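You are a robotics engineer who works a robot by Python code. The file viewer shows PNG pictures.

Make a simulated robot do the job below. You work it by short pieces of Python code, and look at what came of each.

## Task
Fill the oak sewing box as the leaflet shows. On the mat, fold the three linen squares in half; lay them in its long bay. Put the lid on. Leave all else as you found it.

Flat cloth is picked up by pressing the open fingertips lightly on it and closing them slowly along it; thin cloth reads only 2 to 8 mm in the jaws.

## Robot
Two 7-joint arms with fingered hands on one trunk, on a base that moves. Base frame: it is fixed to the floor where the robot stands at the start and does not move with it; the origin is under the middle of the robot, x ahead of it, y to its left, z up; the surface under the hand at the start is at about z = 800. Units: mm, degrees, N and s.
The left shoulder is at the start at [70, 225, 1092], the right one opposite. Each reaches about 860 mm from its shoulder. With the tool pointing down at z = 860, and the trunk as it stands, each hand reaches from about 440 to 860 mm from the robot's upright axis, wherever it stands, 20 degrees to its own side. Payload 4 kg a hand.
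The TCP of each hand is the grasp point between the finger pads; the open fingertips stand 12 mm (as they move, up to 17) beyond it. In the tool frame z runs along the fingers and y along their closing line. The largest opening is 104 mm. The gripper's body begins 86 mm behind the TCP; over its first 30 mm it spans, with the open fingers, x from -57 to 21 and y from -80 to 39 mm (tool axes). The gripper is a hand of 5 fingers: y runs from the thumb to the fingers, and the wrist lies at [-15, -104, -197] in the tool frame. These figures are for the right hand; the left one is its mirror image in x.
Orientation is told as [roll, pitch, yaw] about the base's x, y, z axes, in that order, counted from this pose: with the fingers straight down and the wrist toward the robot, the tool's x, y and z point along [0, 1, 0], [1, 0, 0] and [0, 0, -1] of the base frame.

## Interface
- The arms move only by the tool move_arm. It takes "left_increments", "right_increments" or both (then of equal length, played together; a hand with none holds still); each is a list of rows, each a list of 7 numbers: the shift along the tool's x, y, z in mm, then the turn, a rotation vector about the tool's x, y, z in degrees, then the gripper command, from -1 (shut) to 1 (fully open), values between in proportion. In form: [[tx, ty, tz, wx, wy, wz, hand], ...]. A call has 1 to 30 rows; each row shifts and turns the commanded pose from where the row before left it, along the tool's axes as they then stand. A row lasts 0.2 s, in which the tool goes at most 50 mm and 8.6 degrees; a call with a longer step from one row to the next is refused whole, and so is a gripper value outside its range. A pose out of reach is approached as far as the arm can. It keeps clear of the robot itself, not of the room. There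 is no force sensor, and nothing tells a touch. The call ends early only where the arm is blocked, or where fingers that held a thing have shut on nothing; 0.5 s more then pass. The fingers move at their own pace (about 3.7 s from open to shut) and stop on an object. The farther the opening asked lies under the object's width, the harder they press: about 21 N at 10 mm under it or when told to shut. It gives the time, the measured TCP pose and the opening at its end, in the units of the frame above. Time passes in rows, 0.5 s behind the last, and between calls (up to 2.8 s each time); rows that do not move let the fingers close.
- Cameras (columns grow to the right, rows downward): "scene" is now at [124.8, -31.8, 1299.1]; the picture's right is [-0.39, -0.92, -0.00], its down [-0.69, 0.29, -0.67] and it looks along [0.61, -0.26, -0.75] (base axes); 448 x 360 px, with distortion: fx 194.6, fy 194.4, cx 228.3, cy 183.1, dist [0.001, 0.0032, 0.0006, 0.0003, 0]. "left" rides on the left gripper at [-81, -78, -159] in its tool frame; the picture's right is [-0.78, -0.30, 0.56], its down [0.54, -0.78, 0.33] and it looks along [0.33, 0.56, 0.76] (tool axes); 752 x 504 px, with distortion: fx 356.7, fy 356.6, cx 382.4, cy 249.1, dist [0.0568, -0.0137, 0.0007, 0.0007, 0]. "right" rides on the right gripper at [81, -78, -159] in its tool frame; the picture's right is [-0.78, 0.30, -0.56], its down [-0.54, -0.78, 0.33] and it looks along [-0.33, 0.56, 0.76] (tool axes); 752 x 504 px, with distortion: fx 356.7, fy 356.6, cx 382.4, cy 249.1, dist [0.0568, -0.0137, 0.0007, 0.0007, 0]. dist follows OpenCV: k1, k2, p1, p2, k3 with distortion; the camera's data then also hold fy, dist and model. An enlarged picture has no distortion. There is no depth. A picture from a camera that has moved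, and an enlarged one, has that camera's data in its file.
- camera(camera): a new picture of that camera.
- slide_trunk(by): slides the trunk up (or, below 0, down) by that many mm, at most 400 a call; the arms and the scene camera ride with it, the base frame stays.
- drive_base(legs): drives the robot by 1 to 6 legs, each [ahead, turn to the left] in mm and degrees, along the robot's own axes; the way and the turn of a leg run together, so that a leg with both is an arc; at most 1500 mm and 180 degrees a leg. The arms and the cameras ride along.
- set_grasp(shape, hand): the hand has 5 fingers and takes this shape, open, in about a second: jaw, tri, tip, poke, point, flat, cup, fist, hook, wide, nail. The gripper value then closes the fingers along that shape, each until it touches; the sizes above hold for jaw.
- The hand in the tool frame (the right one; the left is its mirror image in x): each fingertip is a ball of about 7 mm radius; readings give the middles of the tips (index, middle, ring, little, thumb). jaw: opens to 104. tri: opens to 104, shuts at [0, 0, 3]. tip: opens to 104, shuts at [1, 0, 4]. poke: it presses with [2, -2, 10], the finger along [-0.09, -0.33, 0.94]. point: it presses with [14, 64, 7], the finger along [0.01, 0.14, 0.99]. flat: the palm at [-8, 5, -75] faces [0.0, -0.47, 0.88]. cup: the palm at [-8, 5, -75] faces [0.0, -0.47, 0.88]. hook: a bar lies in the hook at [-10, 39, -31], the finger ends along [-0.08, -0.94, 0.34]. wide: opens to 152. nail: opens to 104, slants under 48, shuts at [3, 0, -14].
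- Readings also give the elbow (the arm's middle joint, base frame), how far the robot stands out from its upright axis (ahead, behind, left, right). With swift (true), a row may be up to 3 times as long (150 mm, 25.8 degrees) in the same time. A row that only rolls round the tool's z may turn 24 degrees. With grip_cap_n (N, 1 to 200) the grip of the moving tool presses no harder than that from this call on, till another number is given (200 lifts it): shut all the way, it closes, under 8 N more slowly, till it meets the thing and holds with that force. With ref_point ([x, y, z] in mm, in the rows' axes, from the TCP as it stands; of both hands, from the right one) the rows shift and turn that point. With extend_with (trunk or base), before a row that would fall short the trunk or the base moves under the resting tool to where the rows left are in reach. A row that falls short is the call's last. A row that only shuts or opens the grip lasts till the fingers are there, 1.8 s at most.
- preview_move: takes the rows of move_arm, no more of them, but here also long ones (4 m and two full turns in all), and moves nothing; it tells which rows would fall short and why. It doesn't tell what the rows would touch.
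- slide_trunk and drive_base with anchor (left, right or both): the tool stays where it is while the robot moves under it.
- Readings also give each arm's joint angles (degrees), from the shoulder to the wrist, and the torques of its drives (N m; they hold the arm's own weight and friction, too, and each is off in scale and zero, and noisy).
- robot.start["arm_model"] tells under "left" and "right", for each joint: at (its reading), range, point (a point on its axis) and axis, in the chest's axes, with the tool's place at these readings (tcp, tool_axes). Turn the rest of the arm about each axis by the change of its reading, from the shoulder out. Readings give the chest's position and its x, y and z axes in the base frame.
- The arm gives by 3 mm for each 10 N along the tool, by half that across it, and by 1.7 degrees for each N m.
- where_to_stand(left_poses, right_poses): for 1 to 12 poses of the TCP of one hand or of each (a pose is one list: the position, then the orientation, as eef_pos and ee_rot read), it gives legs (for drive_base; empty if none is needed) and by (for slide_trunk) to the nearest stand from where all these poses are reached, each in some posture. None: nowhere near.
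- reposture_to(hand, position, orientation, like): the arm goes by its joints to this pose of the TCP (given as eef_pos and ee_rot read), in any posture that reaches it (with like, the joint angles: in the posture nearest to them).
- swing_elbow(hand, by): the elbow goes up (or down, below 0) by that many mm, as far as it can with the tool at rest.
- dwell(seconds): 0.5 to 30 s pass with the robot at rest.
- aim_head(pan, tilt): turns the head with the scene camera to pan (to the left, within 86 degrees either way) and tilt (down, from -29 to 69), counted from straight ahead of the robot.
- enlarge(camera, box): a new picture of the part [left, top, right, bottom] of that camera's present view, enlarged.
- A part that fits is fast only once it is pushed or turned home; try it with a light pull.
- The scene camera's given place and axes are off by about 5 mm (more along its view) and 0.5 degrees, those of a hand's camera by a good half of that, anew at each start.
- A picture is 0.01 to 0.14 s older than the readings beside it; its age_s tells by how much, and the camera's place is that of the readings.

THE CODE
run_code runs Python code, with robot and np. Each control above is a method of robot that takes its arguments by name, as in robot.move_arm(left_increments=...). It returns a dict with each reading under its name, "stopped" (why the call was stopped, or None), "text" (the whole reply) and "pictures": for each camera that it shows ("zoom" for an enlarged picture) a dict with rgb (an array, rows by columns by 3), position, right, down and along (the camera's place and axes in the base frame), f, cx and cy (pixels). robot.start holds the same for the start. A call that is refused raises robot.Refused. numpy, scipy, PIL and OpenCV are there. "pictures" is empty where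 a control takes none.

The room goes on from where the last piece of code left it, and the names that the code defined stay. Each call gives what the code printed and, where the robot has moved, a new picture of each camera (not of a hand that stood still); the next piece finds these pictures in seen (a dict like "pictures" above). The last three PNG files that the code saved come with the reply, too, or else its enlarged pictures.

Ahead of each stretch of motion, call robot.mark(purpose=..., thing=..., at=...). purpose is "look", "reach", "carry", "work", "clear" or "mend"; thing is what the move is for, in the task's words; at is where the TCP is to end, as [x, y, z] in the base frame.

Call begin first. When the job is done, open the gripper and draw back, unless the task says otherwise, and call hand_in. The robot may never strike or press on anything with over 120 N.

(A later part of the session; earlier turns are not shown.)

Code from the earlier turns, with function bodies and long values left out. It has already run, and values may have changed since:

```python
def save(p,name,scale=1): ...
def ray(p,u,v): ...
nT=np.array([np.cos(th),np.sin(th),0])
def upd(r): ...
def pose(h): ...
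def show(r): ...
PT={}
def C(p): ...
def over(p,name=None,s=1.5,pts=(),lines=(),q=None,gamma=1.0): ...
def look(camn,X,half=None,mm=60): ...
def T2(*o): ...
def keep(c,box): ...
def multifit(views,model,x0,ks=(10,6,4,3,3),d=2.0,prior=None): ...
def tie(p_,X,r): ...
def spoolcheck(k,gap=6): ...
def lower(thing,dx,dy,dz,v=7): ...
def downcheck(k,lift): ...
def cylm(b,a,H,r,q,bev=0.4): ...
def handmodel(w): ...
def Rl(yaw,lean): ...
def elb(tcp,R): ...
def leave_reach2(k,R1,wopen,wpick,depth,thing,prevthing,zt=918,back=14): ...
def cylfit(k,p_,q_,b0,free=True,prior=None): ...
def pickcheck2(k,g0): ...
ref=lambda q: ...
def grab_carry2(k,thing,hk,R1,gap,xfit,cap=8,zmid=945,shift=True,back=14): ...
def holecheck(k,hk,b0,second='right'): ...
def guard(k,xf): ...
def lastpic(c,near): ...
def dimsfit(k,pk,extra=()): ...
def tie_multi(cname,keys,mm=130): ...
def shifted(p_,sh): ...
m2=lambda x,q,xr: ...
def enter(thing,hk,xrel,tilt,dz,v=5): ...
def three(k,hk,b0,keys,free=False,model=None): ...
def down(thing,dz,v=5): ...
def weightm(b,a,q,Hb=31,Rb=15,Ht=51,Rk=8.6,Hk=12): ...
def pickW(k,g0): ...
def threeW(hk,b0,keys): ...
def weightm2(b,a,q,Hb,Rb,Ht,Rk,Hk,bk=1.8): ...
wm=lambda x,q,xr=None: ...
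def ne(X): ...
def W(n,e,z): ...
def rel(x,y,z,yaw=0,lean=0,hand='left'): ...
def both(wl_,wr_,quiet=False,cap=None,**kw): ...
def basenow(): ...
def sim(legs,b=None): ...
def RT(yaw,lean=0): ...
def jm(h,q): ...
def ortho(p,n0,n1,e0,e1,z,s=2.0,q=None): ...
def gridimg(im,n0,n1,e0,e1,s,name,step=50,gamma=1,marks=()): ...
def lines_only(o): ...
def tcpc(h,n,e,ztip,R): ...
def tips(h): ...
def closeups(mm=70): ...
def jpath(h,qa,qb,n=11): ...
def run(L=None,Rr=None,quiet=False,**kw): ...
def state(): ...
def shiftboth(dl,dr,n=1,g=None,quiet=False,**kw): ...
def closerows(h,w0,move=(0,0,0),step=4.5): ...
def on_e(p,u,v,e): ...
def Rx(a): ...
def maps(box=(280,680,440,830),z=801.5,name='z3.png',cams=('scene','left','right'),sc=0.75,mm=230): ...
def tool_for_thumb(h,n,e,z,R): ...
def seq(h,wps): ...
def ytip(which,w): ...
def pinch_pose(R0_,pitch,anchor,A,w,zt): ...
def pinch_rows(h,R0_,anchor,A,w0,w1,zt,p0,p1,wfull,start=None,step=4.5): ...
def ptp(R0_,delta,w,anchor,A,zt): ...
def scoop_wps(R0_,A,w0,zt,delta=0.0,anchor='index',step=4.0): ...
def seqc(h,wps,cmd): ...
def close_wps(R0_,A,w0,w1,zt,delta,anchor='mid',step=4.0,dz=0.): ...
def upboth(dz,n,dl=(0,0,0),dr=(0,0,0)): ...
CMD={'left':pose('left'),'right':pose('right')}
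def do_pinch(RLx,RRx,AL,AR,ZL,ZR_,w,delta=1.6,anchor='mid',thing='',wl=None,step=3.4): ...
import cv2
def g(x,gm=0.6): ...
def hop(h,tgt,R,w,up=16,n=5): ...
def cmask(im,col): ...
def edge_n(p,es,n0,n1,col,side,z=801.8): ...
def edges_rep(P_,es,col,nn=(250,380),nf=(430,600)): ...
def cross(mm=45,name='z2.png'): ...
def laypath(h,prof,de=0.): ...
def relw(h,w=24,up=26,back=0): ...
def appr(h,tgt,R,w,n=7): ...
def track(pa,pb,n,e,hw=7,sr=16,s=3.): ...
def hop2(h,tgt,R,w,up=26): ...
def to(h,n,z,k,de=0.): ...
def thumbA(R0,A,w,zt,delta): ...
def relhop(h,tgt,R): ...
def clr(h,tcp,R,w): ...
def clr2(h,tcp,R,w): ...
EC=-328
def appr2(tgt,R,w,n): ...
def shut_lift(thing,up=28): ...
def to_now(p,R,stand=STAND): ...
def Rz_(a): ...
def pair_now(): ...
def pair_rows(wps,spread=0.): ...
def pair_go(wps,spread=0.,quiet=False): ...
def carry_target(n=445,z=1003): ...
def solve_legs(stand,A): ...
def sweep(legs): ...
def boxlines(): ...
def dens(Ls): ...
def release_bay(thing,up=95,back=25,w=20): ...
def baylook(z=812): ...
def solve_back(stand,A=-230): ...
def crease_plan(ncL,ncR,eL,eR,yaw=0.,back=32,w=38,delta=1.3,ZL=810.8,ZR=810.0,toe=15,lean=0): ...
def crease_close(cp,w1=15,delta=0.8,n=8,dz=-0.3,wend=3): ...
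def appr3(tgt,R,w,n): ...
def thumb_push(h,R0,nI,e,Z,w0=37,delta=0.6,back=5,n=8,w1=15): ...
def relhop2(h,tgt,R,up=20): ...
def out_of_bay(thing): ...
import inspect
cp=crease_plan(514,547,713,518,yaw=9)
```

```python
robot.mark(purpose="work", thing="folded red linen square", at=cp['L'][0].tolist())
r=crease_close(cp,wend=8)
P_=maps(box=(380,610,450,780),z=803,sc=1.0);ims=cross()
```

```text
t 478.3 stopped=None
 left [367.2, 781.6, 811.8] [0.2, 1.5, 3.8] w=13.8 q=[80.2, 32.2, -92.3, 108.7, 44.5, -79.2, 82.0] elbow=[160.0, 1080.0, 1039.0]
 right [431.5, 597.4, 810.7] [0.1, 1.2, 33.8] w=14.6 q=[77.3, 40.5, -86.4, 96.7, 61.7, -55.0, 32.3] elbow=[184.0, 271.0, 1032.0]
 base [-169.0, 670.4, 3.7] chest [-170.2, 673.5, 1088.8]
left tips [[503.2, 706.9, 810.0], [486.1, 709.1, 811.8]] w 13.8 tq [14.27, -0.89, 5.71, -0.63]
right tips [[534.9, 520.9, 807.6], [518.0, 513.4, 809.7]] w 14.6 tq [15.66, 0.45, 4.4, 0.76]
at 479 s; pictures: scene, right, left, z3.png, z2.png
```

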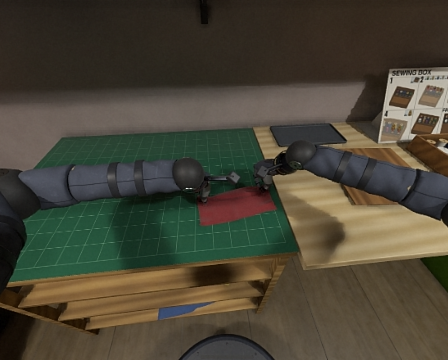

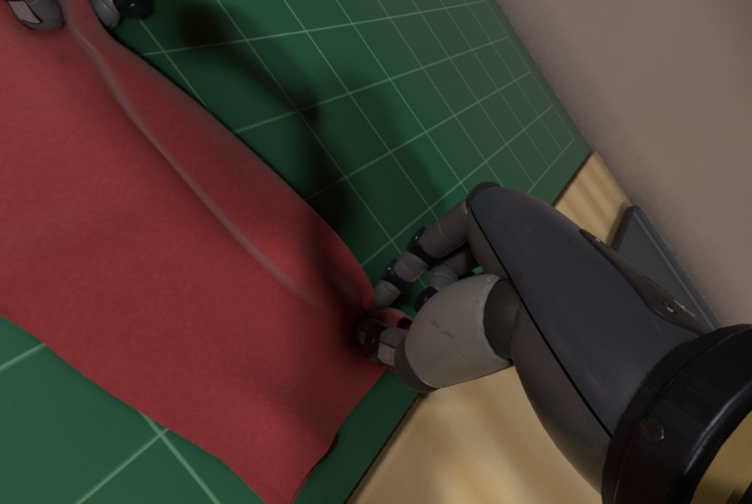

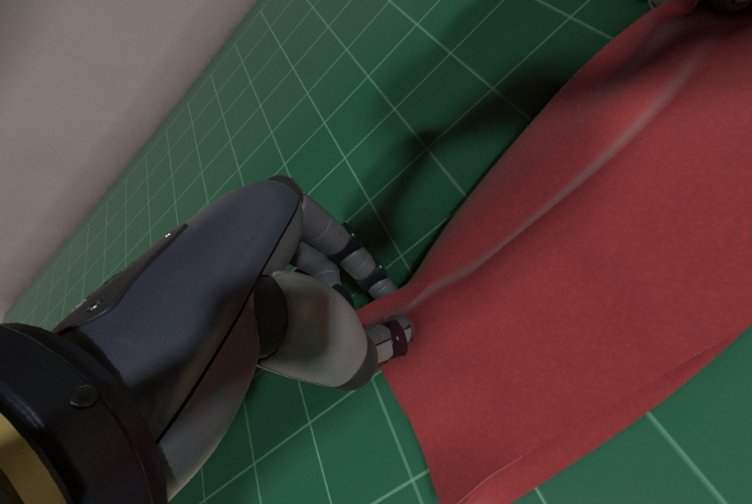

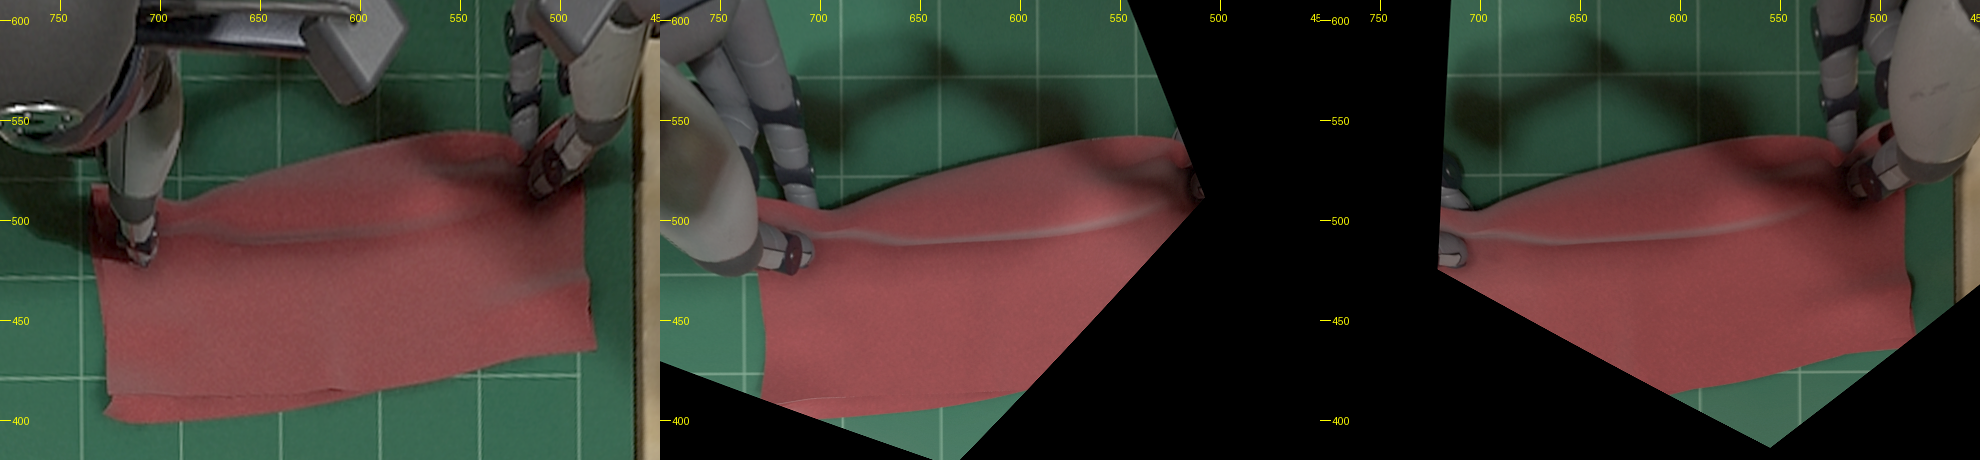

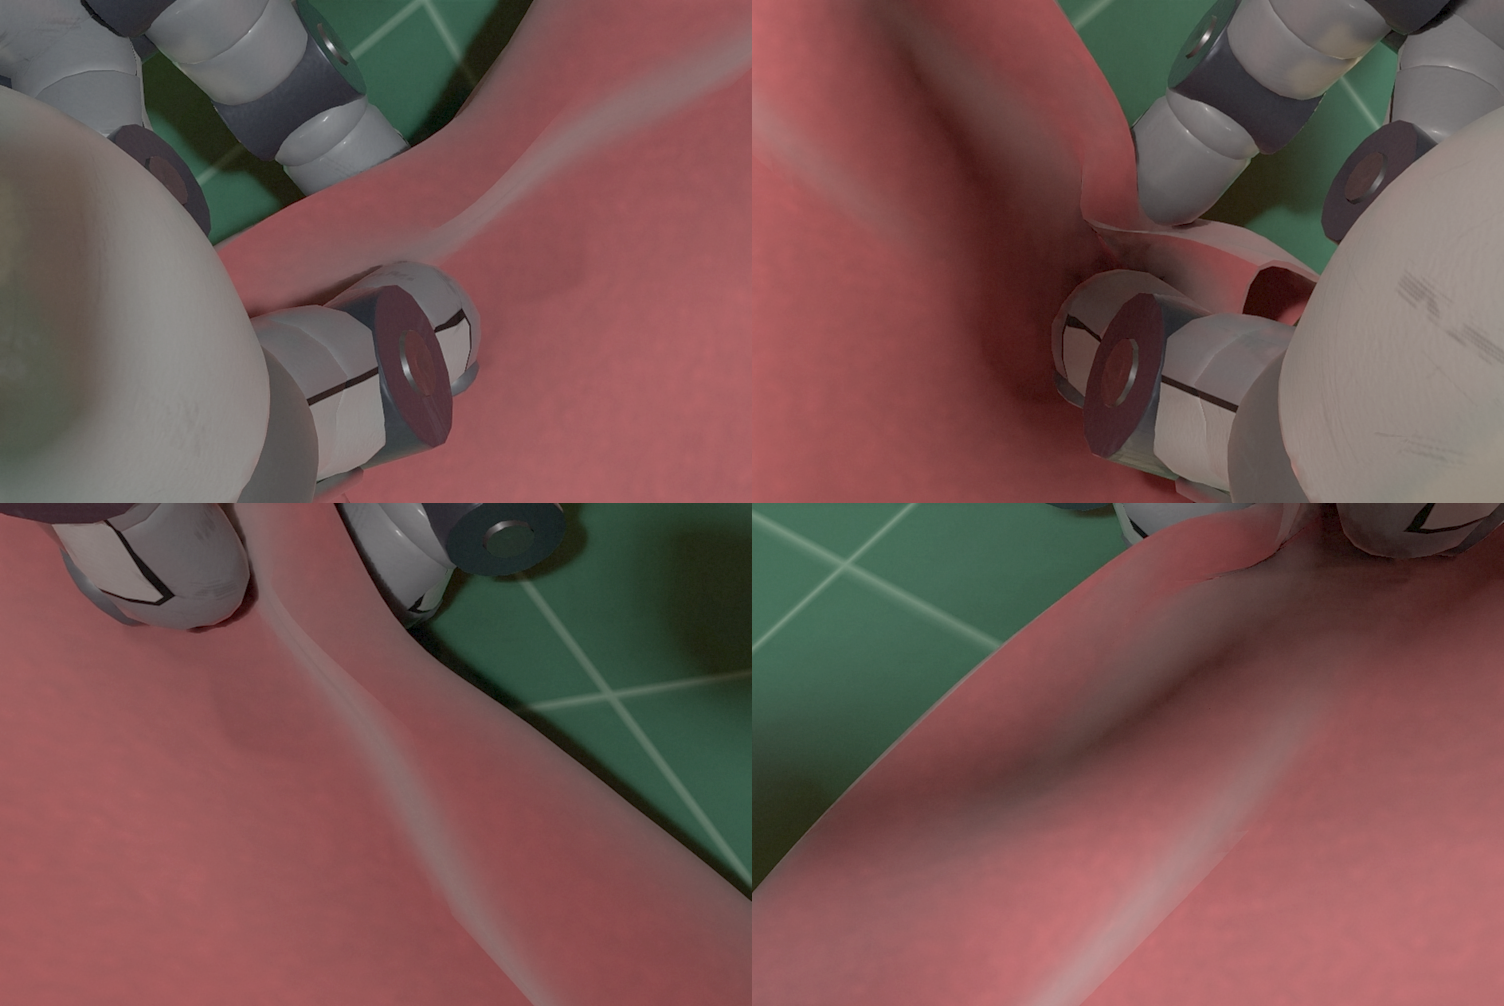

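```python
shut_lift("folded red linen square")
P_=maps(box=(380,610,450,780),z=803,sc=1.0);ims=cross()
```

```text
t 482.6 stopped=None
 left [367.6, 782.8, 838.7] [0.2, 1.6, 3.8] w=8.9 q=[83.5, 32.6, -91.2, 109.7, 48.2, -80.8, 81.0] elbow=[161.0, 1082.0, 1055.0]
 right [432.0, 597.3, 837.6] [0.1, 1.2, 33.8] w=8.6 q=[79.7, 40.9, -84.8, 97.6, 64.3, -57.8, 31.6] elbow=[186.0, 270.0, 1043.0]
 base [-169.0, 670.4, 3.7] chest [-169.8, 673.5, 1088.1]
left tips [[500.5, 706.0, 835.3], [487.1, 707.9, 836.4]] w 8.9 tq [15.29, -0.6, 7.04, -0.92]
right tips [[532.0, 521.8, 834.7], [519.7, 514.1, 836.9]] w 8.6 tq [15.79, 0.3, 5.19, 1.19]
at 483 s; pictures: scene, right, left, z3.png, z2.png
```

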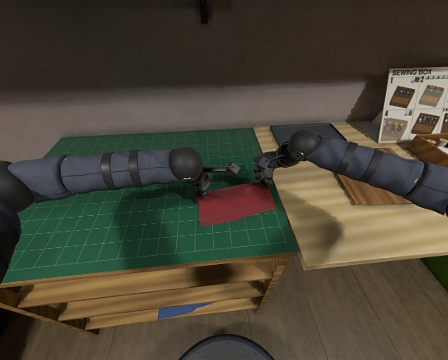

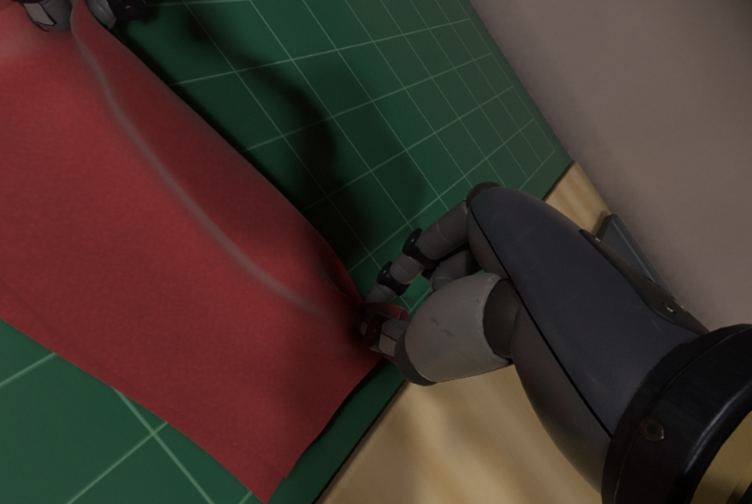

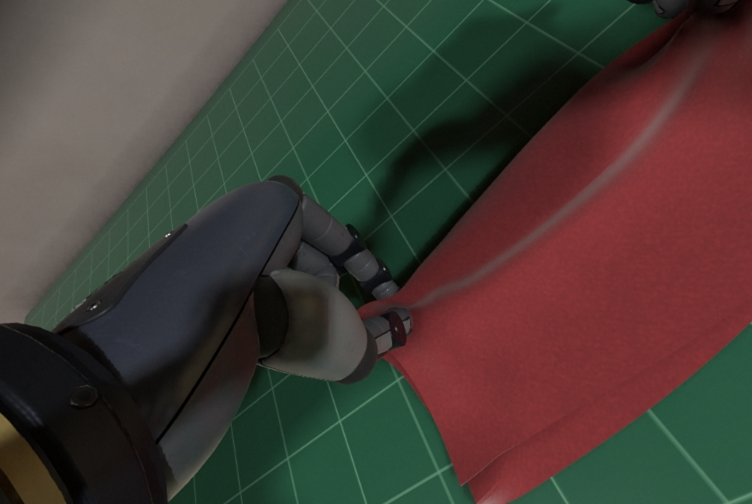

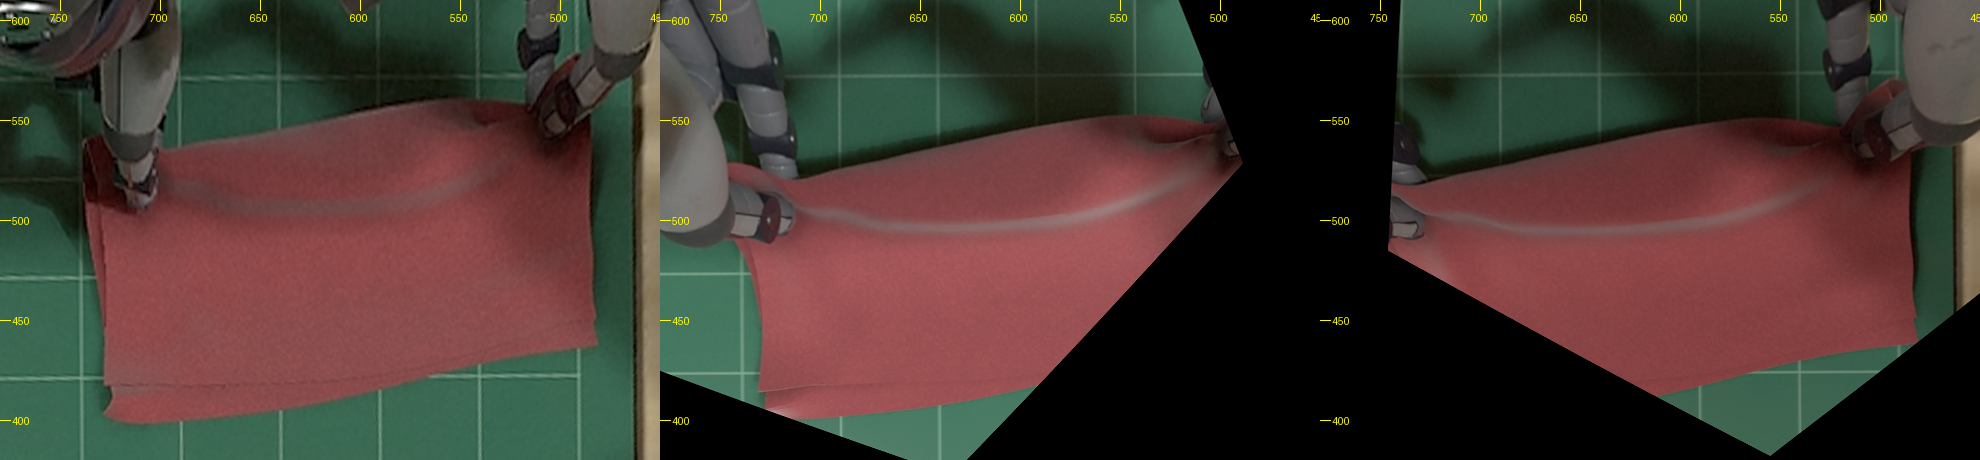

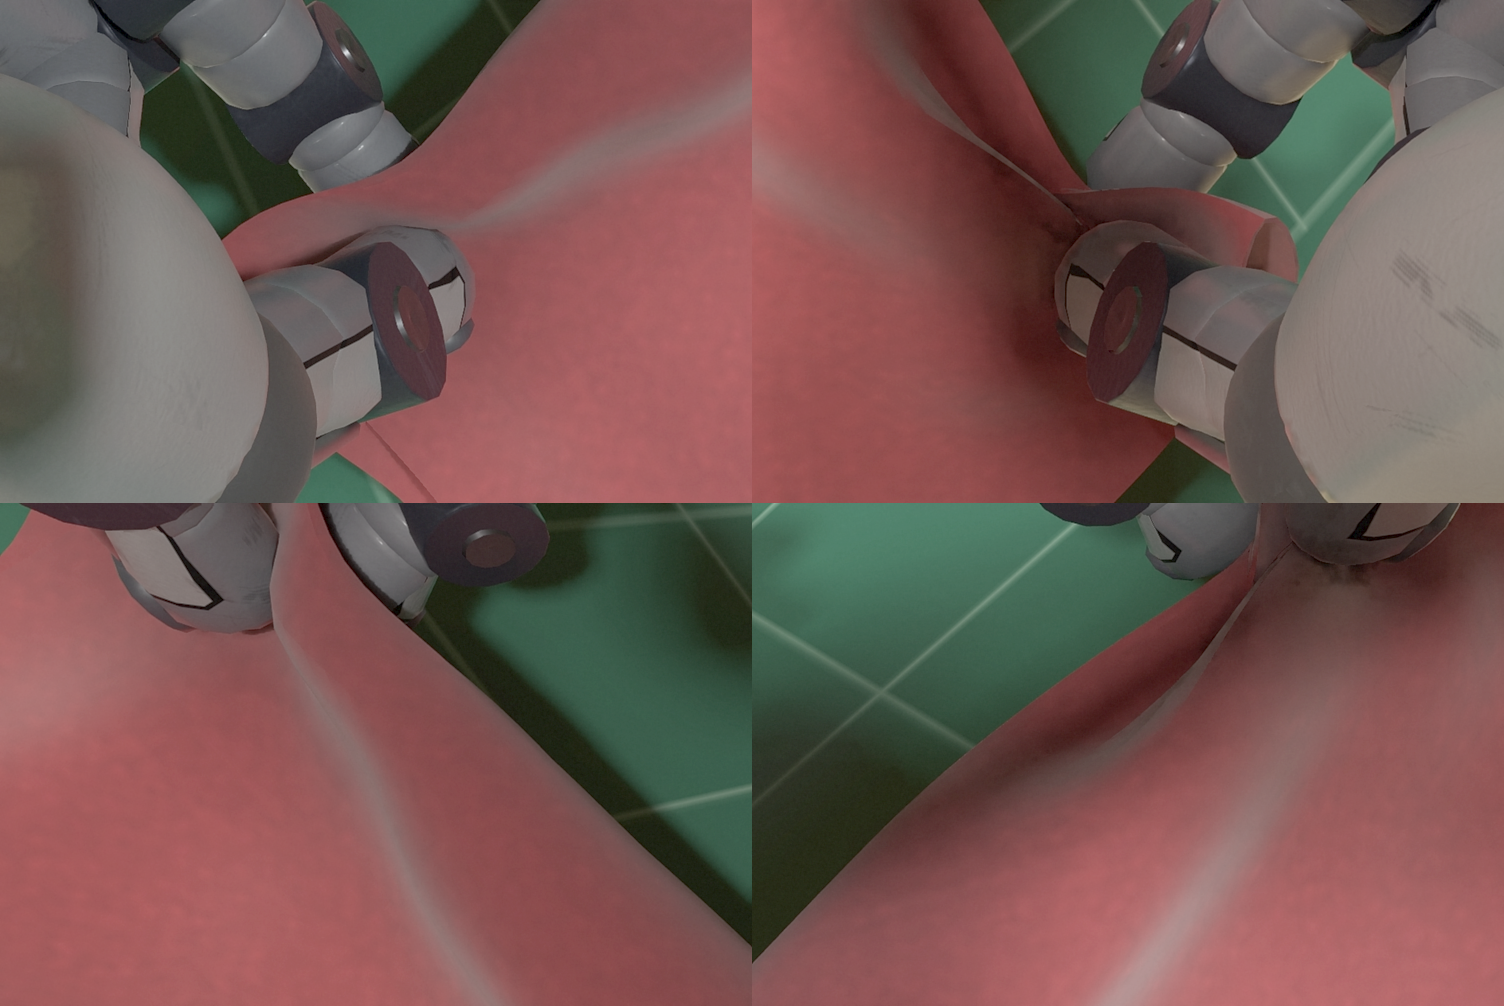

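```python
c0,y0=pair_now();cN=ne(c0);ct,yt=carry_target();print(cN,y0,ne(ct),yt,np.linalg.norm(CMD['left'][0]-CMD['right'][0]))
robot.mark(purpose="carry", thing="folded red linen square", at=W(540,EC+96,846).tolist())
mid=W(cN[0]-42,cN[1]-2,928)
r=pair_go([(W(cN[0]-20,cN[1],885),y0,3),(mid,y0+2,3),((mid*.6+ct*.4)*[1,1,0]+[0,0,972],y0+(yt-y0)*.4,3),(ct,yt,5)]);state()
sc=look('scene',ct-[0,0,60],mm=190);save(cv2.resize(g(sc,.6),None,fx=2.2,fy=2.2,interpolation=cv2.INTER_CUBIC),'z1.png',1.0)
legs=solve_legs((-45,-65,-23),230);print(legs)
```

```text
[509.7 612.2 838.1] 9.428124292890871 [ 485.4  587.8 1003. ] 17.021080848064855 195.83077673667583
t 485.8 stopped=None
 left [336.5, 749.4, 1002.9] [-0.1, 1.3, 11.1] w=8.9 q=[99.6, 25.3, -80.2, 110.1, 66.8, -100.3, 87.5] elbow=[178.0, 1045.0, 1145.0]
 right [424.5, 574.7, 1003.1] [-0.1, 1.5, 41.4] w=8.6 q=[94.2, 42.9, -76.0, 95.2, 85.2, -72.3, 15.8] elbow=[181.0, 260.0, 1114.0]
 base [-169.0, 670.4, 3.7] chest [-169.8, 673.4, 1090.3]
left tips [[464.7, 679.1, 999.6], [450.8, 680.6, 1000.6]] w 8.9 tq [15.39, -1.24, 6.7, -3.04]
right tips [[520.5, 501.6, 1000.0], [508.9, 492.2, 1002.5]] w 8.6 tq [16.42, -0.57, 4.77, -0.09]
[[0, np.float64(-93.4)], [578, 0], [230, np.float64(76.4)]]
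at 486 s; pictures: scene, right, left, z1.png
```

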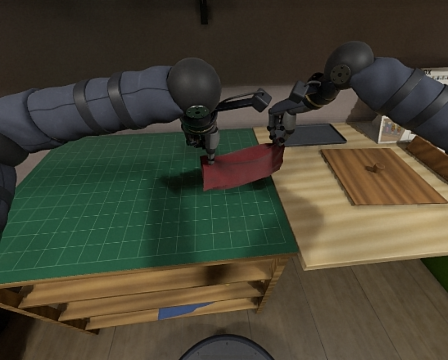

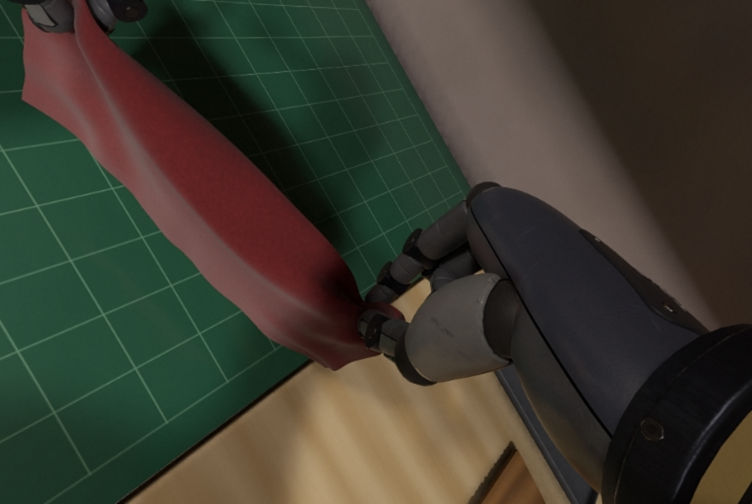

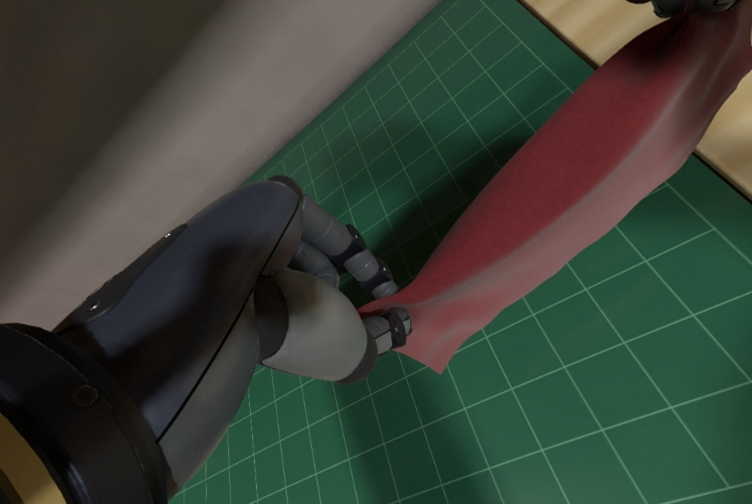

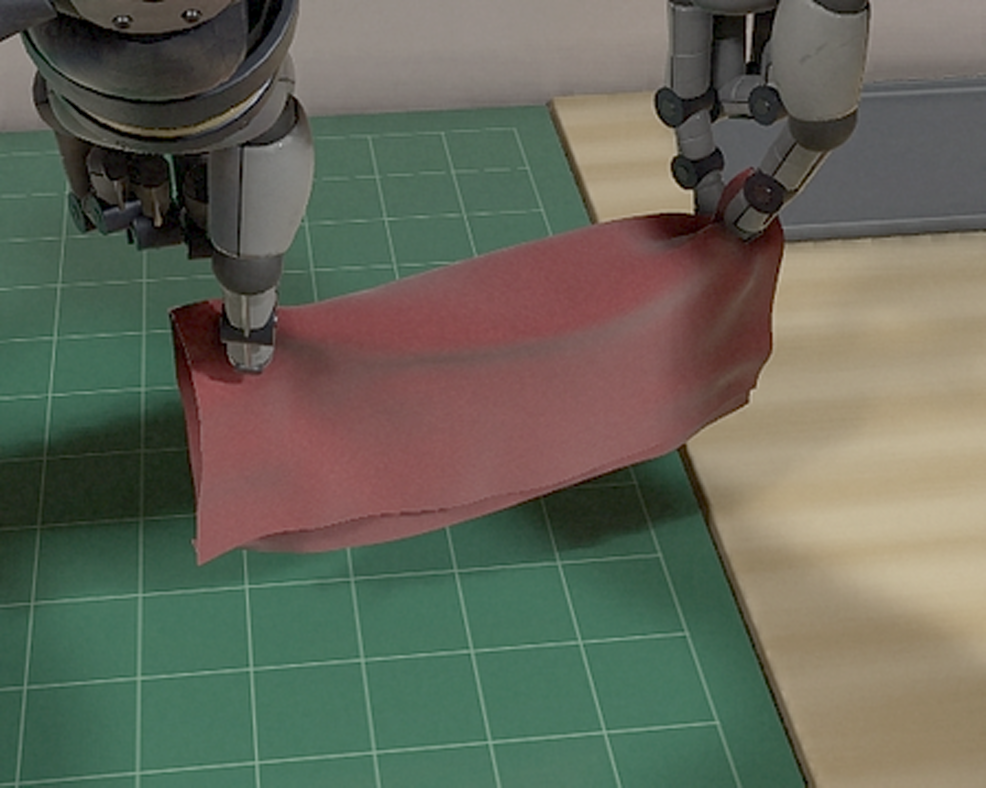

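```python
lidA=look('scene',PT['knob'],mm=260);knobA=look('scene',PT['knob'],mm=60)
robot.mark(purpose="carry", thing="folded red linen square", at=W(445,EC+98,1003).tolist())
r=robot.drive_base(legs=[[float(a),float(b)] for a,b in legs]);upd(r);show(r) if False else print(r['stopped'])
CMD['left']=pose('left');CMD['right']=pose('right');state()
x,y,h=basenow();print(ne([x,y,0]),h-9.7,ne(pair_now()[0]),pair_now()[1])
P_=baylook(820)
```

```text
None
left tips [[459.8, -228.6, 999.7], [446.8, -227.0, 1002.3]] w 7.0 tq [15.06, -1.52, 6.21, -3.51]
right tips [[460.4, -417.3, 999.6], [447.4, -422.9, 1002.2]] w 8.6 tq [16.29, -0.73, 5.04, -0.14]
[-33.3 -68.6   0. ] -22.780082177809664 [ 453.8 -324.3 1003. ] 0.34022087047277805
at 499 s; pictures: scene, right, left, z3.png, z1.png
```

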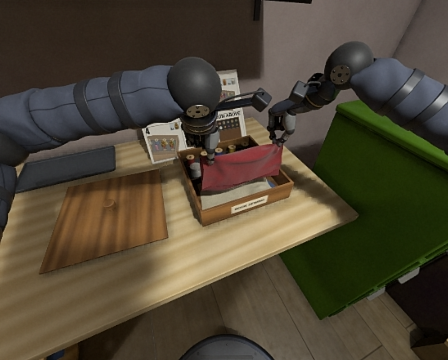

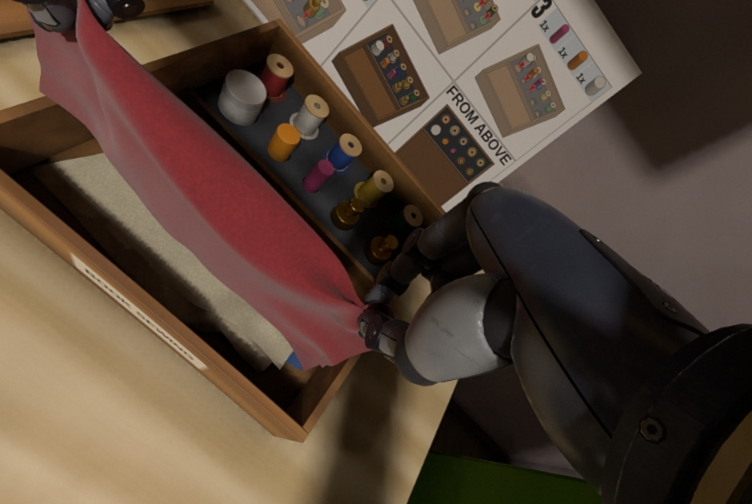

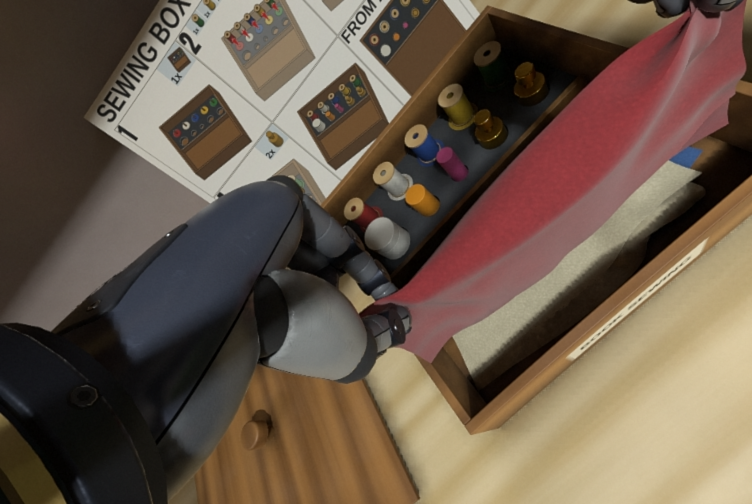

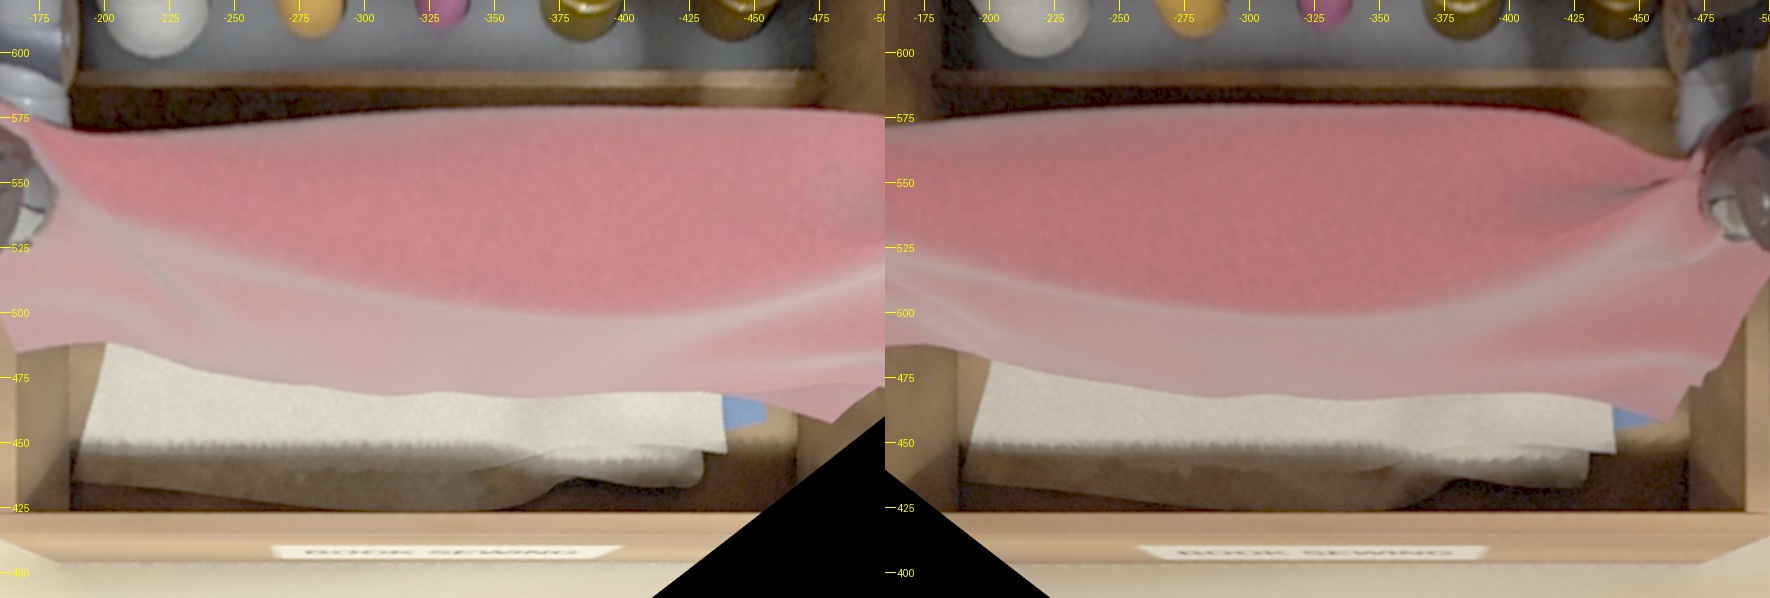

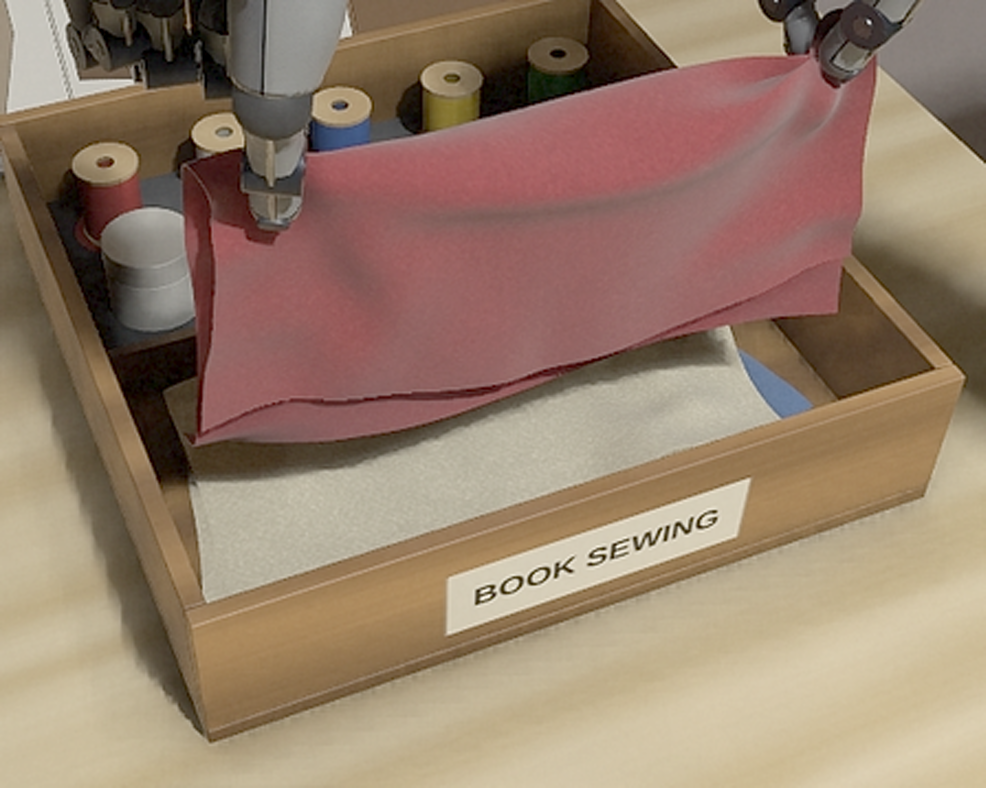

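```python
cl=keep('left',None);cr=keep('right',None);cs=look('scene',W(500,-328,870),mm=200)
ims=cross()
```

```text
at 499 s; pictures: z2.png
```

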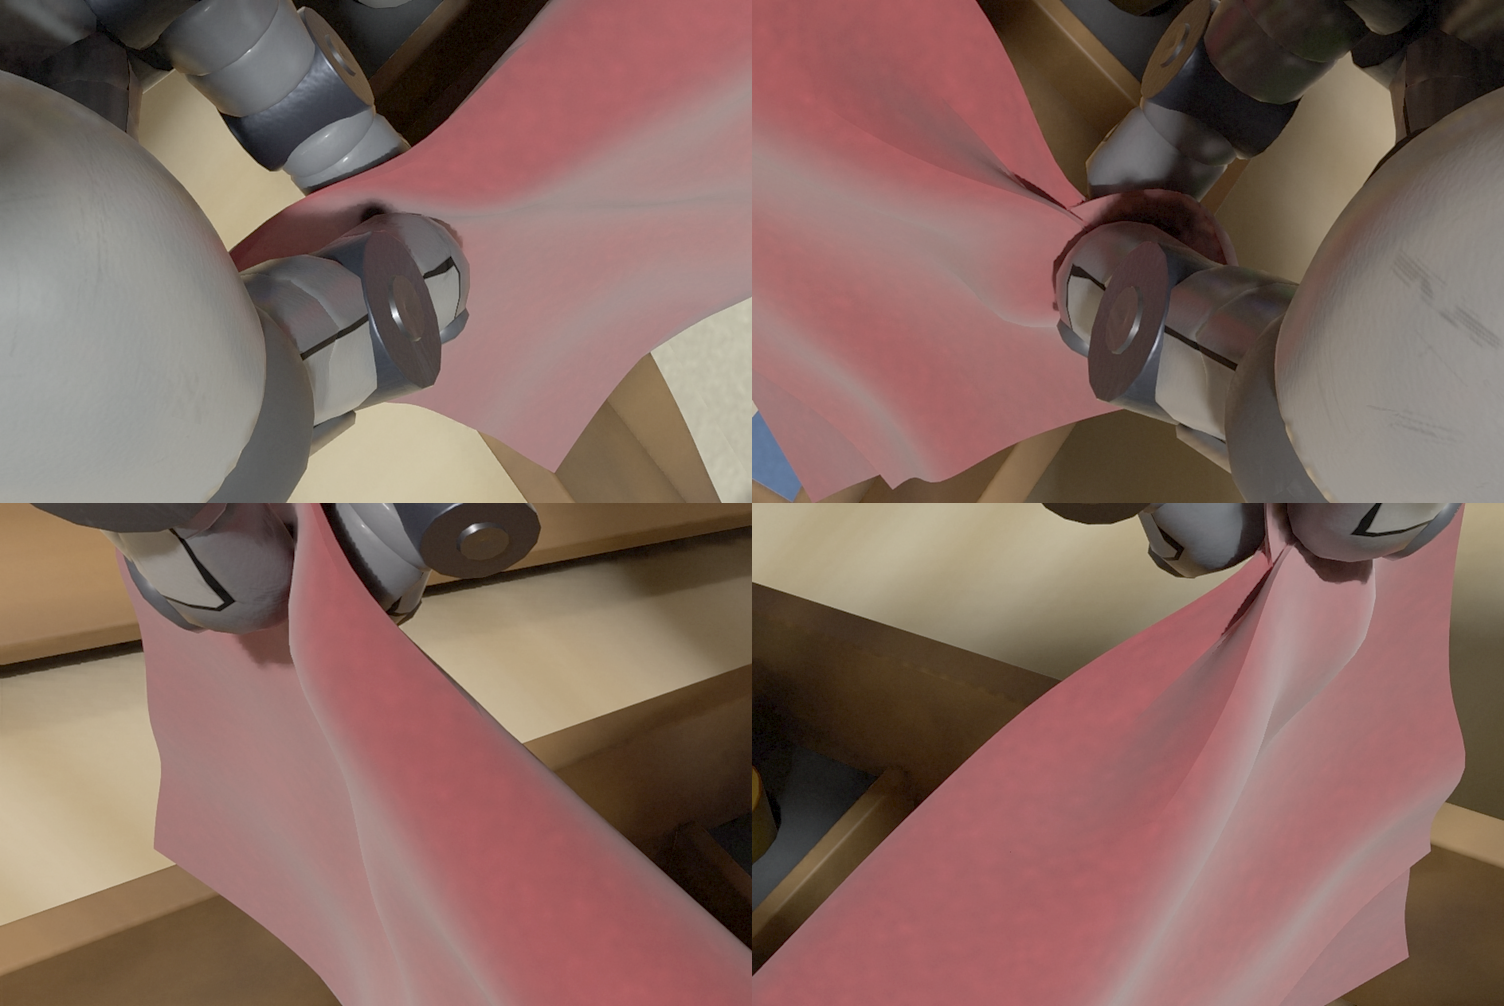

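```python
sA=752/ims[0]['rgb'].shape[1];print([x['rgb'].shape for x in ims],cs['rgb'].shape)
# left top-layer corner
X,res=T2((ims[0],sA,555,472),(ims[2],sA,154,848-503),(cs,2.2,203,430));print('L top',ne(X),res)
X,res=T2((ims[1],sA,892-752,489),(ims[3],sA,1431-752,852-503),(cs,2.2,851,258));print('R top',ne(X),res)
X,res=T2((ims[1],sA,812-752,502),(ims[3],sA,1408-752,957-503),(cs,2.2,838,312));print('R bot',ne(X),res)
X,res=T2((cl,1,560,266),(cs,2.2,540,378));print('mid~',ne(X),res)
A=over(cl,None,1.2,lines=dens(boxlines()) if True else None,gamma=.7);B_=over(cr,None,1.2,lines=dens(boxlines()),gamma=.7)
save(np.hstack([A,B_]),'z2.png',1.0)
for n_,z_ in((543,850),(543,846),(540,846)):
    for h,sg in(('left',1),('right',-1)):
        print(h,n_,z_,clr2(h,W(n_,-329+sg*97.9,z_),CMD[h][1],9))
```

```text
[(503, 752, 3), (503, 752, 3), (503, 752, 3), (503, 752, 3)] (358, 448, 3)
L top [ 448.1 -203.5  932.7] [4.8, 6.7, 10.8]
R top [ 428.7 -425.8  957.7] [3.3, 9.4, 6.3]
R bot [ 427.2 -424.7  935. ] [3.3, 9.1, 5.9]
mid~ [ 425.9 -306.7  949.2] [1.2, 1.2]
left 543 850 ((24.5, 'J', 13), [('leftw', 19, 15), ('div', 23, 1)])
right 543 850 ((32.2, 'W1', 13), [('rightw', 17, 15), ('div', 23, 1)])
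left 543 846 ((21.6, 'J', 13), [('leftw', 16, 17), ('div', 20, 1)])
right 543 846 ((30.0, 'W1', 13), [('rightw', 15, 15), ('div', 20, 1)])
left 540 846 ((23.8, 'J', 13), [('leftw', 16, 17), ('div', 22, 1)])
right 540 846 ((32.6, 'W1', 13), [('rightw', 15, 15), ('div', 22, 1)])
at 499 s; pictures: z2.png
```

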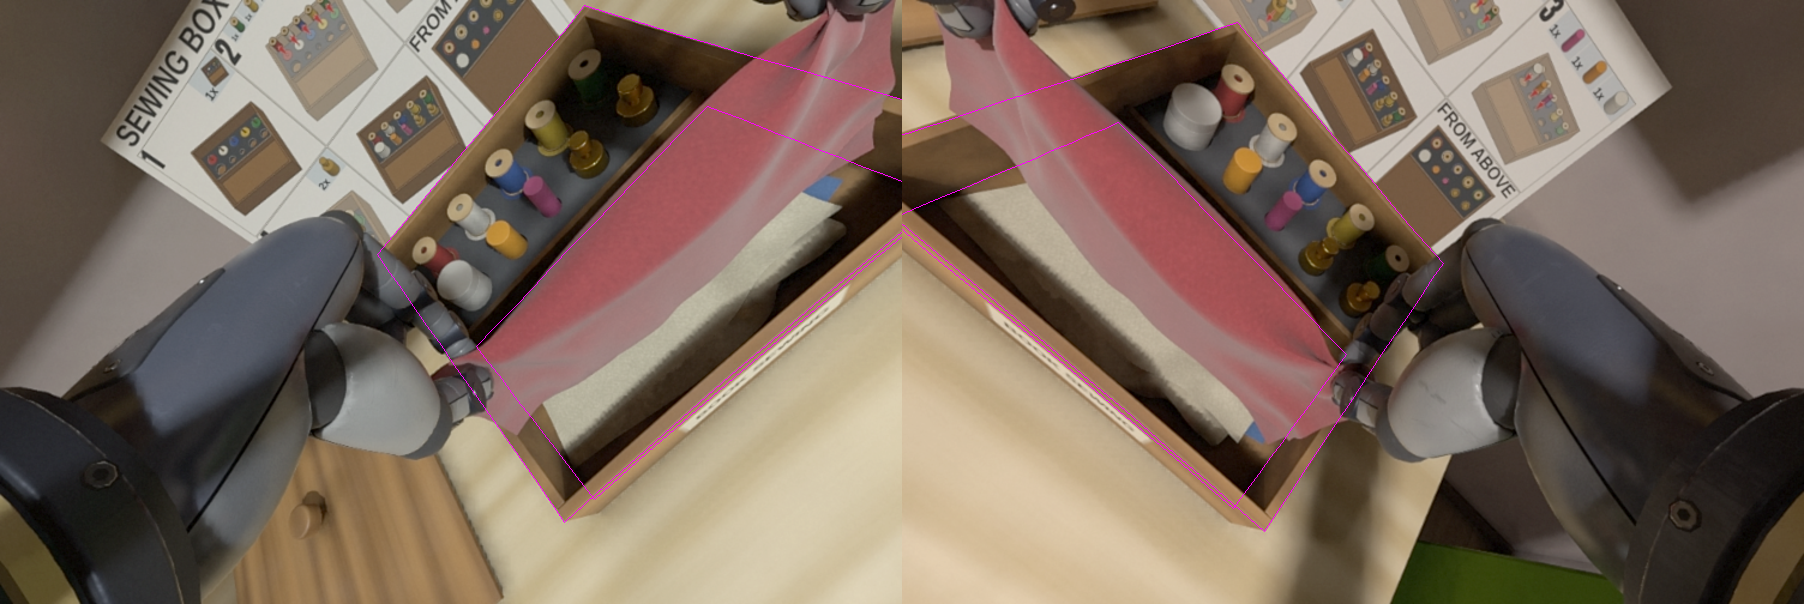

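```python
cs=look('scene',W(500,-328,830),mm=200)
X,res=T2((ims[0],sA,555,472),(ims[2],sA,154,848-503),(cs,2.2,203,430));print('L top',ne(X),res)
X,res=T2((ims[1],sA,892-752,489),(ims[3],sA,1431-752,852-503),(cs,2.2,839,260));print('R top',ne(X),res)
X,res=T2((ims[1],sA,812-752,502),(ims[3],sA,1408-752,957-503),(cs,2.2,838,312));print('R bot',ne(X),res)
for nm,(u,v) in dict(Lbot=(192,442),Lb2=(300,442),Lb3=(450,410),Lb4=(600,357),Lb5=(730,322),Lt2=(300,400),Lt3=(480,388)).items():
    o,d=ray(C(cs),(u+.5)/2.2-.5,(v+.5)/2.2-.5);print(nm,[ne(o+d*((n_-o@nT)/(d@nT))).round() for n_ in(440,450,460)])
save(cv2.resize(g(cs,.6),None,fx=2.2,fy=2.2,interpolation=cv2.INTER_CUBIC),'z1.png',1.0)
```

```text
L top [ 451.4 -197.   910.1] [0.6, 0.8, 0.3]
R top [ 444.8 -443.8  909. ] [1.1, 2.0, 3.0]
R bot [ 441.2 -442.4  885.8] [0.4, 0.3, 0.2]
Lbot [array([ 440., -191.,  918.]), array([ 450., -193.,  907.]), array([ 460., -195.,  896.])]
Lb2 [array([ 440., -227.,  903.]), array([ 450., -230.,  892.]), array([ 460., -233.,  881.])]
Lb3 [array([ 440., -281.,  897.]), array([ 450., -286.,  885.]), array([ 460., -291.,  874.])]
Lb4 [array([ 440., -339.,  901.]), array([ 450., -345.,  890.]), array([ 460., -352.,  879.])]
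Lb5 [array([ 440., -393.,  899.]), array([ 450., -400.,  888.]), array([ 460., -408.,  877.])]
Lt2 [array([ 440., -228.,  923.]), array([ 450., -231.,  912.]), array([ 460., -234.,  901.])]
Lt3 [array([ 440., -293.,  903.]), array([ 450., -297.,  892.]), array([ 460., -302.,  881.])]
at 499 s; pictures: z1.png
```

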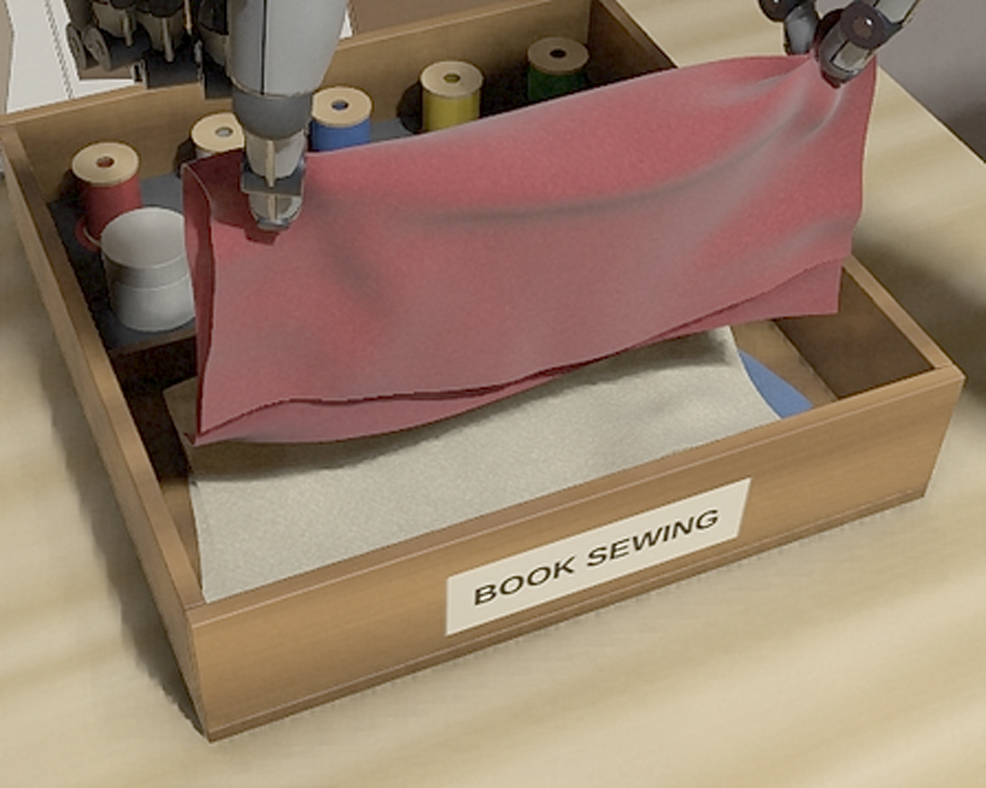

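```python
E_=-331
robot.mark(purpose="carry", thing="folded red linen square", at=W(540,E_+98,850).tolist())
r=pair_go([(W(441,E_,975),0,2),(W(435,E_,950),0,2),(W(438,E_,941),0,1),(W(447,E_,934),0,1),(W(472,E_,916),0,3),(W(528,E_,861),0,6),(W(540,E_,850),0,3)]);state()
P_=baylook(824);ims=cross()
```

```text
t 503.4 stopped=None
 left [570.9, -138.7, 849.6] [0.0, 1.7, -6.0] w=7.0 q=[84.8, 27.3, -90.5, 98.0, 50.1, -81.2, 81.3] elbow=[421.0, 192.0, 1064.0]
 right [604.0, -331.3, 849.6] [0.0, 1.5, 24.1] w=8.6 q=[80.1, 31.4, -80.9, 75.4, 76.6, -56.4, 7.3] elbow=[242.0, -523.9, 1044.0]
 base [-22.4, -71.6, -13.0] chest [-21.3, -73.2, 1091.0]
left tips [[545.9, -235.1, 846.2], [533.0, -233.4, 848.8]] w 7.0 tq [17.21, -1.43, 6.68, -1.25]
right tips [[545.6, -423.6, 846.4], [532.6, -429.1, 849.0]] w 8.6 tq [18.64, 0.73, 4.75, 1.29]
at 504 s; pictures: scene, right, left, z3.png, z1.png, z2.png
```

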